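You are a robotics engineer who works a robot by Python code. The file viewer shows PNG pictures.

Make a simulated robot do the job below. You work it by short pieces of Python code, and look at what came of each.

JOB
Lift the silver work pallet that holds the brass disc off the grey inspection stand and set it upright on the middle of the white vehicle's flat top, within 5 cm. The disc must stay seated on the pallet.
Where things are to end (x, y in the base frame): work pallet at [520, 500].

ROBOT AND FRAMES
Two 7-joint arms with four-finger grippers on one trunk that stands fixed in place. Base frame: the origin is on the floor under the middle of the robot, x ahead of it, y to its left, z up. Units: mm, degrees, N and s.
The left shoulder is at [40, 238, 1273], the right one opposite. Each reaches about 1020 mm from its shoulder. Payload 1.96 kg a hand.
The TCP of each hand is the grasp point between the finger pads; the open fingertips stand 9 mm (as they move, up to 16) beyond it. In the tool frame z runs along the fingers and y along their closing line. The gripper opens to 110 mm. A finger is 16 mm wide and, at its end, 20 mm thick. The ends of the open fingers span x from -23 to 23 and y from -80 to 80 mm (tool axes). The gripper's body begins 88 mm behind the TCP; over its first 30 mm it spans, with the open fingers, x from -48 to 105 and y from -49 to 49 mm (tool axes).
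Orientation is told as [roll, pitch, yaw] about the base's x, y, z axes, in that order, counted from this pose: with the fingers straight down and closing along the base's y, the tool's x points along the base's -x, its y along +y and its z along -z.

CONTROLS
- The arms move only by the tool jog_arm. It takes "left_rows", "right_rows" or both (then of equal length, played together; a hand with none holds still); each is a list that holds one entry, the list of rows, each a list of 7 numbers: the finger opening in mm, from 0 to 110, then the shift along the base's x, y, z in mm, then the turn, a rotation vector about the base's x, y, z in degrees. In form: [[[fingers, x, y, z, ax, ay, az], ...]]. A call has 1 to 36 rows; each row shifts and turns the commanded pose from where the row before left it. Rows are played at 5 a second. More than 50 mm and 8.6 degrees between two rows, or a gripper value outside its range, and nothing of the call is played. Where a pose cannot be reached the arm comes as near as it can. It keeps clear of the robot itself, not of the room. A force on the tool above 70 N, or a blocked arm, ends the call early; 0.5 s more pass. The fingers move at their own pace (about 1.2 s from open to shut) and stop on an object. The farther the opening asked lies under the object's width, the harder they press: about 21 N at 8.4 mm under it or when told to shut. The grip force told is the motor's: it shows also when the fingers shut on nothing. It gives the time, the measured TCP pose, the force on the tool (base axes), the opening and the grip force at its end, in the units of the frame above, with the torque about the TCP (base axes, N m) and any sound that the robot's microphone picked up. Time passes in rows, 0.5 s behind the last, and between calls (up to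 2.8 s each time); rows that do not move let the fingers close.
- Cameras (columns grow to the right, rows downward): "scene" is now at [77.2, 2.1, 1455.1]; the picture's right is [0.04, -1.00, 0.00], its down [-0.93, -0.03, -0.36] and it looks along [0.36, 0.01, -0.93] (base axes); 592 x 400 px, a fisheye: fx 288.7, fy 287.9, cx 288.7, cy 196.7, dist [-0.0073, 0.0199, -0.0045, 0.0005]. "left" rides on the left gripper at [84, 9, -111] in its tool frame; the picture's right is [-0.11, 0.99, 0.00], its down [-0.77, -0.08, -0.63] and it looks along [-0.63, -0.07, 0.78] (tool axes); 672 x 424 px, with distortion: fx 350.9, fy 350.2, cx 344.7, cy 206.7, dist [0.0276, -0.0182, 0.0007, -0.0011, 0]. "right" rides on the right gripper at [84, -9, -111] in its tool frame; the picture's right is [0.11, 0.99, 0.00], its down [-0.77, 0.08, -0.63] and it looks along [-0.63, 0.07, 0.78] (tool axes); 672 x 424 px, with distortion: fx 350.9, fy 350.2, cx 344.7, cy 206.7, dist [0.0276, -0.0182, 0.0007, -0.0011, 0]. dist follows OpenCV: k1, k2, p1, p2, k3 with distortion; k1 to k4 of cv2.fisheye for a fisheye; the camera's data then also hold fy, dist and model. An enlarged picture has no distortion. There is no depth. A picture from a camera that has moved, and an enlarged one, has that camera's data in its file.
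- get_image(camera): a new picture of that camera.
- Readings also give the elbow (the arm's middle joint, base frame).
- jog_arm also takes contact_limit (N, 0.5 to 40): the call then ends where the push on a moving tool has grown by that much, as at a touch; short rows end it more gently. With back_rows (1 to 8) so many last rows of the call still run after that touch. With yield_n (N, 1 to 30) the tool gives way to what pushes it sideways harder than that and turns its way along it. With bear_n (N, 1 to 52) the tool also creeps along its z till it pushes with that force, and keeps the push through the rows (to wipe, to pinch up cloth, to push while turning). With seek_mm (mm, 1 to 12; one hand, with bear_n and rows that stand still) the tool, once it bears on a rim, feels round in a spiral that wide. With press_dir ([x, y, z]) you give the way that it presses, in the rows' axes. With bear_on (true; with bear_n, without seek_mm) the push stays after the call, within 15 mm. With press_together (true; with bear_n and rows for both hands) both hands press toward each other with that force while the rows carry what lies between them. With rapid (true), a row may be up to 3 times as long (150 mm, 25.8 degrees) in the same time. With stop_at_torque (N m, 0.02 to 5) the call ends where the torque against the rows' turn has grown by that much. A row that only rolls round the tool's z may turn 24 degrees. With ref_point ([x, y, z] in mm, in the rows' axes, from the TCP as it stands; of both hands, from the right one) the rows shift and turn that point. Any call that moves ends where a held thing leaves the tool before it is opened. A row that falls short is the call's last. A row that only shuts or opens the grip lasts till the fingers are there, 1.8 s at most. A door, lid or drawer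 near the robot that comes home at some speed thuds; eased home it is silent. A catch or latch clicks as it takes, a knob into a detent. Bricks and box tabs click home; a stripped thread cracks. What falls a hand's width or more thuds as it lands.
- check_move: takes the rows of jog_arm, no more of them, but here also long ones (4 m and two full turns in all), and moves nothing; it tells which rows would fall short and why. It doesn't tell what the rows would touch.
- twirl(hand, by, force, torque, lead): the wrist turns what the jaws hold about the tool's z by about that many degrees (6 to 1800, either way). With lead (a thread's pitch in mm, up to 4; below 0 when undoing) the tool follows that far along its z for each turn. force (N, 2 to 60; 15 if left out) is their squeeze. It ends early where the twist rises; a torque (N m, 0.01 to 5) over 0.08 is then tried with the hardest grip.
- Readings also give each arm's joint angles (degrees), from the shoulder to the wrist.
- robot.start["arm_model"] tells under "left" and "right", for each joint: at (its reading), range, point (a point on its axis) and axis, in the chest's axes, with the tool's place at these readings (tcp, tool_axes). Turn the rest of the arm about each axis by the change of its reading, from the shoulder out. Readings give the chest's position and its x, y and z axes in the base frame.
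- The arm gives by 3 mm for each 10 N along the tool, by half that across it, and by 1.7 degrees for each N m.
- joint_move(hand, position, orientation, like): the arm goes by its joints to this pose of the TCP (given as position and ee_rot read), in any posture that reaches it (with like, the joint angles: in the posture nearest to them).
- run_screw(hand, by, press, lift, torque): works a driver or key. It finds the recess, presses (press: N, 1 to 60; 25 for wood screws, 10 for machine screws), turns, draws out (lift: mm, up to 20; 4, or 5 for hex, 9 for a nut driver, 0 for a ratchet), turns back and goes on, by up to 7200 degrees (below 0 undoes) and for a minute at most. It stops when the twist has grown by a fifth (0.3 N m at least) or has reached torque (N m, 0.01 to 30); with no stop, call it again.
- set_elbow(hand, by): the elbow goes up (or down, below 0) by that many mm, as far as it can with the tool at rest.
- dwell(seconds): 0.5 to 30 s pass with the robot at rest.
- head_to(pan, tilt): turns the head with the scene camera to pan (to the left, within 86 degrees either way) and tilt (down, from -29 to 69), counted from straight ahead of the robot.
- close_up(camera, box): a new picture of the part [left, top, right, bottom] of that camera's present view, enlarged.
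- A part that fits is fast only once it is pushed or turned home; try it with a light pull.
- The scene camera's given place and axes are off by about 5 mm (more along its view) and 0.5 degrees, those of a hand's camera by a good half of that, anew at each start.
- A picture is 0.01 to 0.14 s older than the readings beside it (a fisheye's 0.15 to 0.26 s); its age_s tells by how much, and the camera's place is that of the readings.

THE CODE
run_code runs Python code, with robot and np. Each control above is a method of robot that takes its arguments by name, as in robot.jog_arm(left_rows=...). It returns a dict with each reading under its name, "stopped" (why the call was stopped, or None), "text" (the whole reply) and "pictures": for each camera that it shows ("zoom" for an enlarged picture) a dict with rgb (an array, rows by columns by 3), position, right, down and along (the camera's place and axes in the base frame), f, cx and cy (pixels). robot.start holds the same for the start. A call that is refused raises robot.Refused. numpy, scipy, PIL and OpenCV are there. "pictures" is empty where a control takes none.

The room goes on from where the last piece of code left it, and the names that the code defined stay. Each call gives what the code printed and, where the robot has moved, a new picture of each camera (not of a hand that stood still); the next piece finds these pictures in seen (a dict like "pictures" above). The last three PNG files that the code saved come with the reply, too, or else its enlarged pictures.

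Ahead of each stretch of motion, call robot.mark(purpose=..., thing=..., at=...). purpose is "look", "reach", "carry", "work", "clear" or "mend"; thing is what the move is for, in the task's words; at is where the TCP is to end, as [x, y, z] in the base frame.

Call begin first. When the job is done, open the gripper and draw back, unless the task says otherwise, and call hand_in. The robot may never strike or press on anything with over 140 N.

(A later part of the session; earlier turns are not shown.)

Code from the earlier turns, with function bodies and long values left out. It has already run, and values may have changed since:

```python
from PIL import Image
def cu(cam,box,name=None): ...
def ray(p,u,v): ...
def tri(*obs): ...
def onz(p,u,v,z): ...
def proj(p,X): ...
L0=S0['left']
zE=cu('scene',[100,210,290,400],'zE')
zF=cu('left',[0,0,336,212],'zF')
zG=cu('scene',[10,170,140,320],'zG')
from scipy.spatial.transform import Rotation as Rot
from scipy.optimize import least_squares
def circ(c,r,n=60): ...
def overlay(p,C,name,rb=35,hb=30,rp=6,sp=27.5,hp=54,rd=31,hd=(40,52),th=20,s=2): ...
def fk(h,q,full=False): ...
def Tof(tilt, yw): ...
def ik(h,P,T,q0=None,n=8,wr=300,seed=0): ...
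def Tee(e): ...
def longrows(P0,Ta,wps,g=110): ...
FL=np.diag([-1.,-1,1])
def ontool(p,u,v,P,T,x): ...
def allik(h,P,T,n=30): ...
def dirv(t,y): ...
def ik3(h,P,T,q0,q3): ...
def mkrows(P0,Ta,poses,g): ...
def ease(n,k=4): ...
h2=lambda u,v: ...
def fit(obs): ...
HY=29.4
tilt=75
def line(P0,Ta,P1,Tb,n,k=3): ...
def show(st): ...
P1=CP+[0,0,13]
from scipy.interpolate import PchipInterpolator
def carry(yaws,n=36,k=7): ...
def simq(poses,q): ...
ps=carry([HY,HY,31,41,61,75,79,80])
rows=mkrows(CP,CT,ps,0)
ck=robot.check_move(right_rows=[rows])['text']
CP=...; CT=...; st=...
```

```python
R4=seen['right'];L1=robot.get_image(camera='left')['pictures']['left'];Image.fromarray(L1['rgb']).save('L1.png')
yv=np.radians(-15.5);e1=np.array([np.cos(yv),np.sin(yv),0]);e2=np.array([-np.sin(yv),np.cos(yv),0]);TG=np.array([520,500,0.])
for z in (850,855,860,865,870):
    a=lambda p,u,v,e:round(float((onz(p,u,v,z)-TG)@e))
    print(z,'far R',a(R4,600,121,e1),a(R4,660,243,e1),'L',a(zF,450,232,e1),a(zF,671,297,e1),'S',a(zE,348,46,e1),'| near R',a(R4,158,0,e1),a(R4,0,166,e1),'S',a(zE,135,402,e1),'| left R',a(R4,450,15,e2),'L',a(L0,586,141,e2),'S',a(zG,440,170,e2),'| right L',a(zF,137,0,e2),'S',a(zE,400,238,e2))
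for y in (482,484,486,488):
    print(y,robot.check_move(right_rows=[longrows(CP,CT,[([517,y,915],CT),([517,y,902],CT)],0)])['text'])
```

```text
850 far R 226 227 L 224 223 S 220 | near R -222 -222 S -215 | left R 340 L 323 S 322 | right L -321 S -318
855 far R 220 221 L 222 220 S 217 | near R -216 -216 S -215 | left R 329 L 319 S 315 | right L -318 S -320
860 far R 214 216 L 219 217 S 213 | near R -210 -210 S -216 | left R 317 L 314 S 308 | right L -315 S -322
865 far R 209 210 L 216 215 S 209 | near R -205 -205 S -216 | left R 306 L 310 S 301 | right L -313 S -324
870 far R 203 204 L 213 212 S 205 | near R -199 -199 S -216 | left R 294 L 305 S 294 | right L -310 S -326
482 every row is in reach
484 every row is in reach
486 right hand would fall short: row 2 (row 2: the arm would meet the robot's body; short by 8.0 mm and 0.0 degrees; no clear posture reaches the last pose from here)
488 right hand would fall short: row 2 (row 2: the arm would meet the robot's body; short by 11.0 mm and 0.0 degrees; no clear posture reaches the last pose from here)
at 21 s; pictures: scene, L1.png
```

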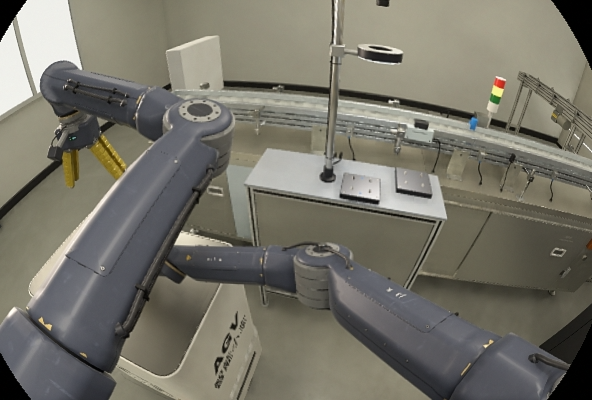

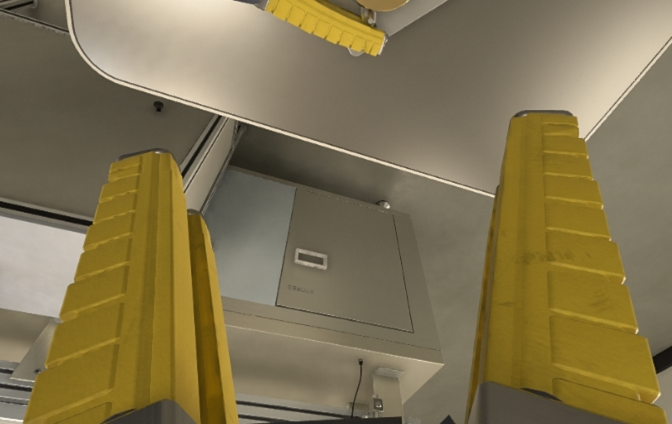

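```python
zs=[931,926,921,917,914,912,910,908,906,904,902]
ps=[(np.array([516+min(1,(i+1)/4)*1.0,480+min(1,(i+1)/4)*2.5,z]),CT) for i,z in enumerate(zs)]
rows=mkrows(CP,CT,ps,0);ck=robot.check_move(right_rows=[rows])['text'];print(ck)
if 'every row' in ck:
    robot.mark(purpose='carry',thing='silver work pallet',at=[517,482,907])
    st=robot.jog_arm(right_rows=[rows],contact_limit=8);show(st);print(st['text'][:300])
```

```text
rows 11 max step 5.0 0.0
every row is in reach
{'stopped': "stopped in row 11 (right hand): the force on the tool changed by as much as was asked; the commanded pose now lies on the row's line, as far along as the tool got", 'time_s': 23.7, 'right_position': [516.8, 482.0, 905.3], 'right_ee_rot': [0.1, 75.0, -100.2], 'right_contact_force': [0.2, 0.0, -11.0], 'right_torque': [0.04, 0.01, -0.01], 'right_finger_gap': 89.5, 'right_gripper_force': 20.4, 'right_joint angles': [60.5, -20.8, -100.7, 52.8, -131.0, -0.8, 18.5], 'right_elbow': [386.6, -50.4, 1071.4], "right joints allow a turn about the tool's z of": [180.0, -220.0]} []
time_s: 23.7
left_position: [572.1, 447.7, 1169.8]
left_ee_rot: [0.0, 0.0, 9.9]
left_contact_force: [-0.4, -0.2, 1.0]
left_torque: [-0.02, 0.02, 0.01]
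left_finger_gap: 109.9
left_gripper_force: 0.0
left_joint angles: [92.9, -18.0, 75.0, 94.9, 36.4, 133.7, 62.5]
left_elbow: [474.8, 134.2, 1303.7]
rig
at 24 s; pictures: scene, right
```

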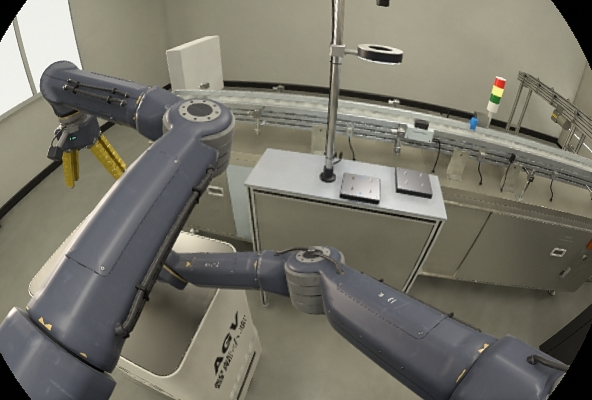

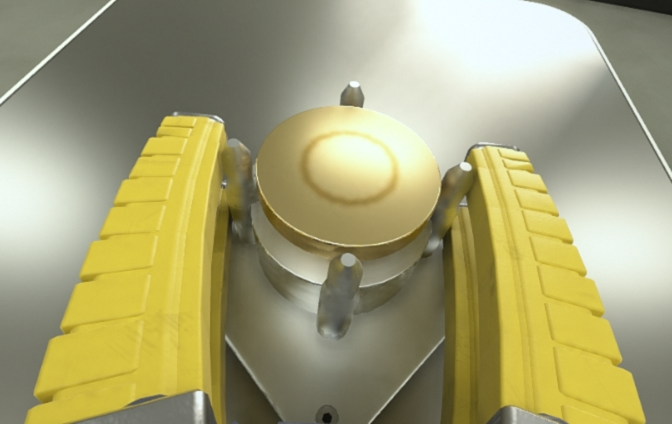

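```python
robot.mark(purpose='carry',thing='silver work pallet',at=[517,482,904])
st=robot.jog_arm(right_rows=[[[0,0,0,-1,0,0,0],[0,0,0,-1,0,0,0]]]);show(st)
if st['right_contact_force'][2]>-6:
    robot.mark(purpose='clear',thing='silver work pallet',at=[517,482,904])
    st=robot.jog_arm(right_rows=[[[110,0,0,0,0,0,0]]]);show(st)
```

```text
{'stopped': None, 'time_s': 24.3, 'right_position': [516.8, 482.2, 905.3], 'right_ee_rot': [0.1, 75.1, -100.2], 'right_contact_force': [-0.3, -2.0, -3.3], 'right_torque': [0.05, -0.05, 0.01], 'right_finger_gap': 89.5, 'right_gripper_force': 20.4, 'right_joint angles': [60.5, -20.8, -100.7, 52.7, -130.9, -1.0, 18.5], 'right_elbow': [387.0, -48.6, 1069.8], "right joints allow a turn about the tool's z of": [90.0, -220.0]} []
{'stopped': None, 'time_s': 25.9, 'right_position': [516.8, 481.2, 906.9], 'right_ee_rot': [0.2, 75.0, -100.2], 'right_contact_force': [0.6, 0.2, -0.3], 'right_mean force': [-0.17, 0.0, -3.6], 'right_torque': [-0.03, 0.0, 0.0], 'right_finger_gap': 109.9, 'right_gripper_force': 0.0, 'right_joint angles': [60.4, -20.7, -100.5, 53.0, -130.9, -0.7, 18.2], 'right_elbow': [384.9, -50.0, 1069.6], "right joints allow a turn about the tool's z of": [180.0, -220.0]} []
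at 26 s; pictures: scene, right
```

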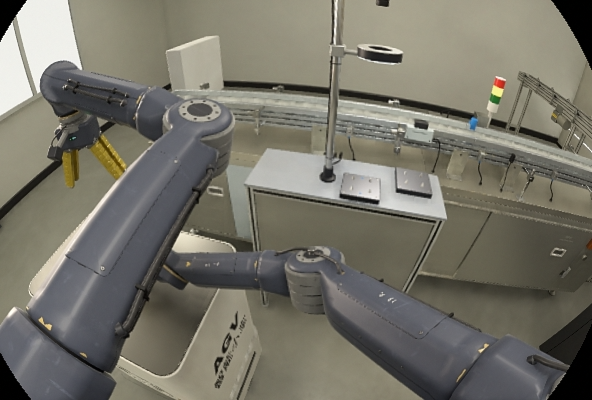

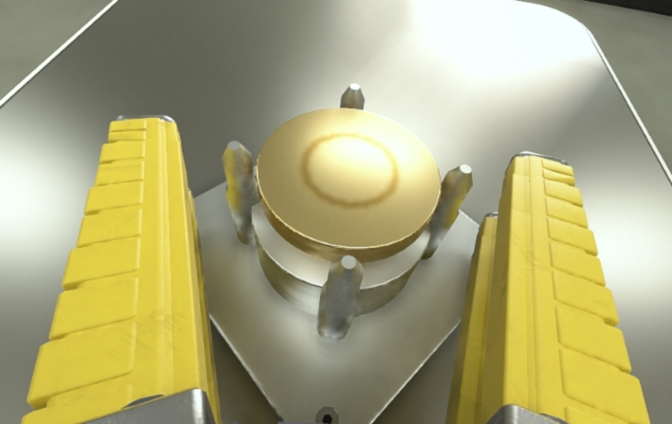

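```python
R5=seen['right']
CP=np.array(st['right_position']);hb=np.array([np.cos(np.radians(80)),np.sin(np.radians(80)),0])
P2=CP-140*hb+[0,0,80]
rows=mkrows(CP,CT,line(CP,CT,P2,CT,9,3),110);ck=robot.check_move(right_rows=[rows])['text'];print(ck)
if 'every row' in ck:
    robot.mark(purpose='clear',thing='silver work pallet',at=P2.round().tolist())
    st=robot.jog_arm(right_rows=[rows]);show(st)
    zT=cu('right',[225,0,465,240],'zT')
```

```text
rows 9 max step 26.9 0.0
every row is in reach
{'stopped': None, 'time_s': 28.1, 'right_position': [493.0, 345.1, 982.2], 'right_ee_rot': [0.4, 74.9, -99.8], 'right_contact_force': [0.2, 0.7, 0.4], 'right_torque': [0.01, 0.05, 0.01], 'right_finger_gap': 109.9, 'right_gripper_force': 0.0, 'right_joint angles': [55.8, 1.1, -83.7, 91.8, -149.6, 25.4, 13.0], 'right_elbow': [408.9, -214.8, 1026.1], "right joints allow a turn about the tool's z of": [110.0, -210.0]} []
at 28 s; pictures: scene, right, zT.png
```

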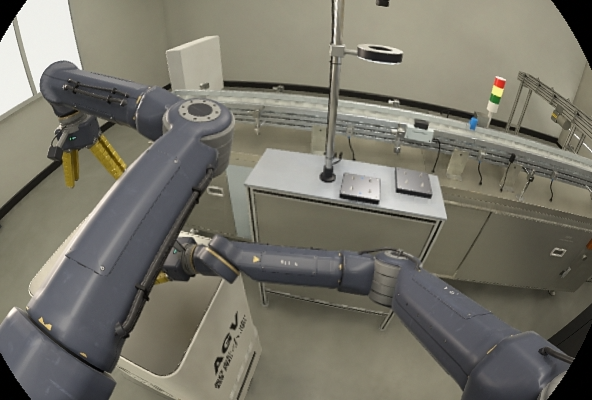

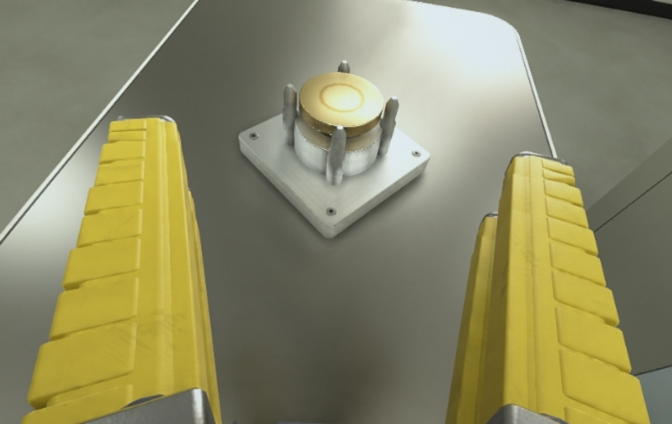

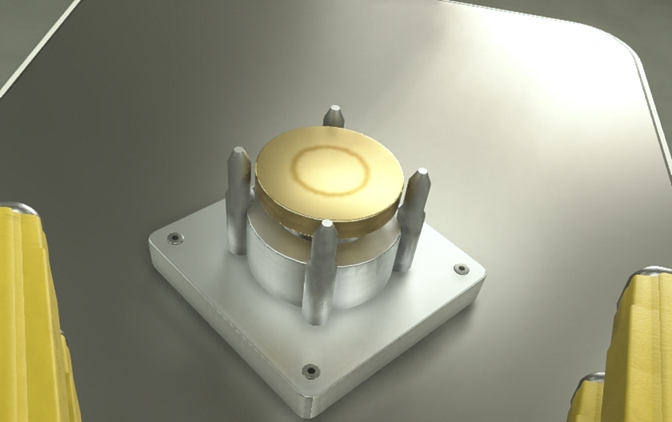

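```python
pins=[tri((R5,*a),(zT,*b)) for a,b in [((234,145),(238,150)),((348,262),(327,223)),((465,168),(423,171)),((355,86.5),(335,108))]]
print(pins);c=np.mean([p[0] for p in pins],0);print(c,np.hypot(c[0]-520,c[1]-500))
s=(onz(zT,175,238,875.5)+onz(zT,461,269,875.5))/2;print(s,np.hypot(s[0]-520,s[1]-500))
```

```text
[(array([477.7, 481.6, 934.4]), [0.4, 0.4]), (array([507.6, 437.7, 934. ]), [0.4, 0.4]), (array([553.5, 470.3, 931.6]), [0.8, 0.8]), (array([519.7, 502.2, 940.6]), [0.4, 0.4])]
[514.625 472.95  935.15 ] 27.57885285866692
[516.1  480.65 875.5 ] 19.739110922227493
at 28 s; pictures: none, as the robot has not moved
```

Request:
hand_in()

```text
Handed in.
```

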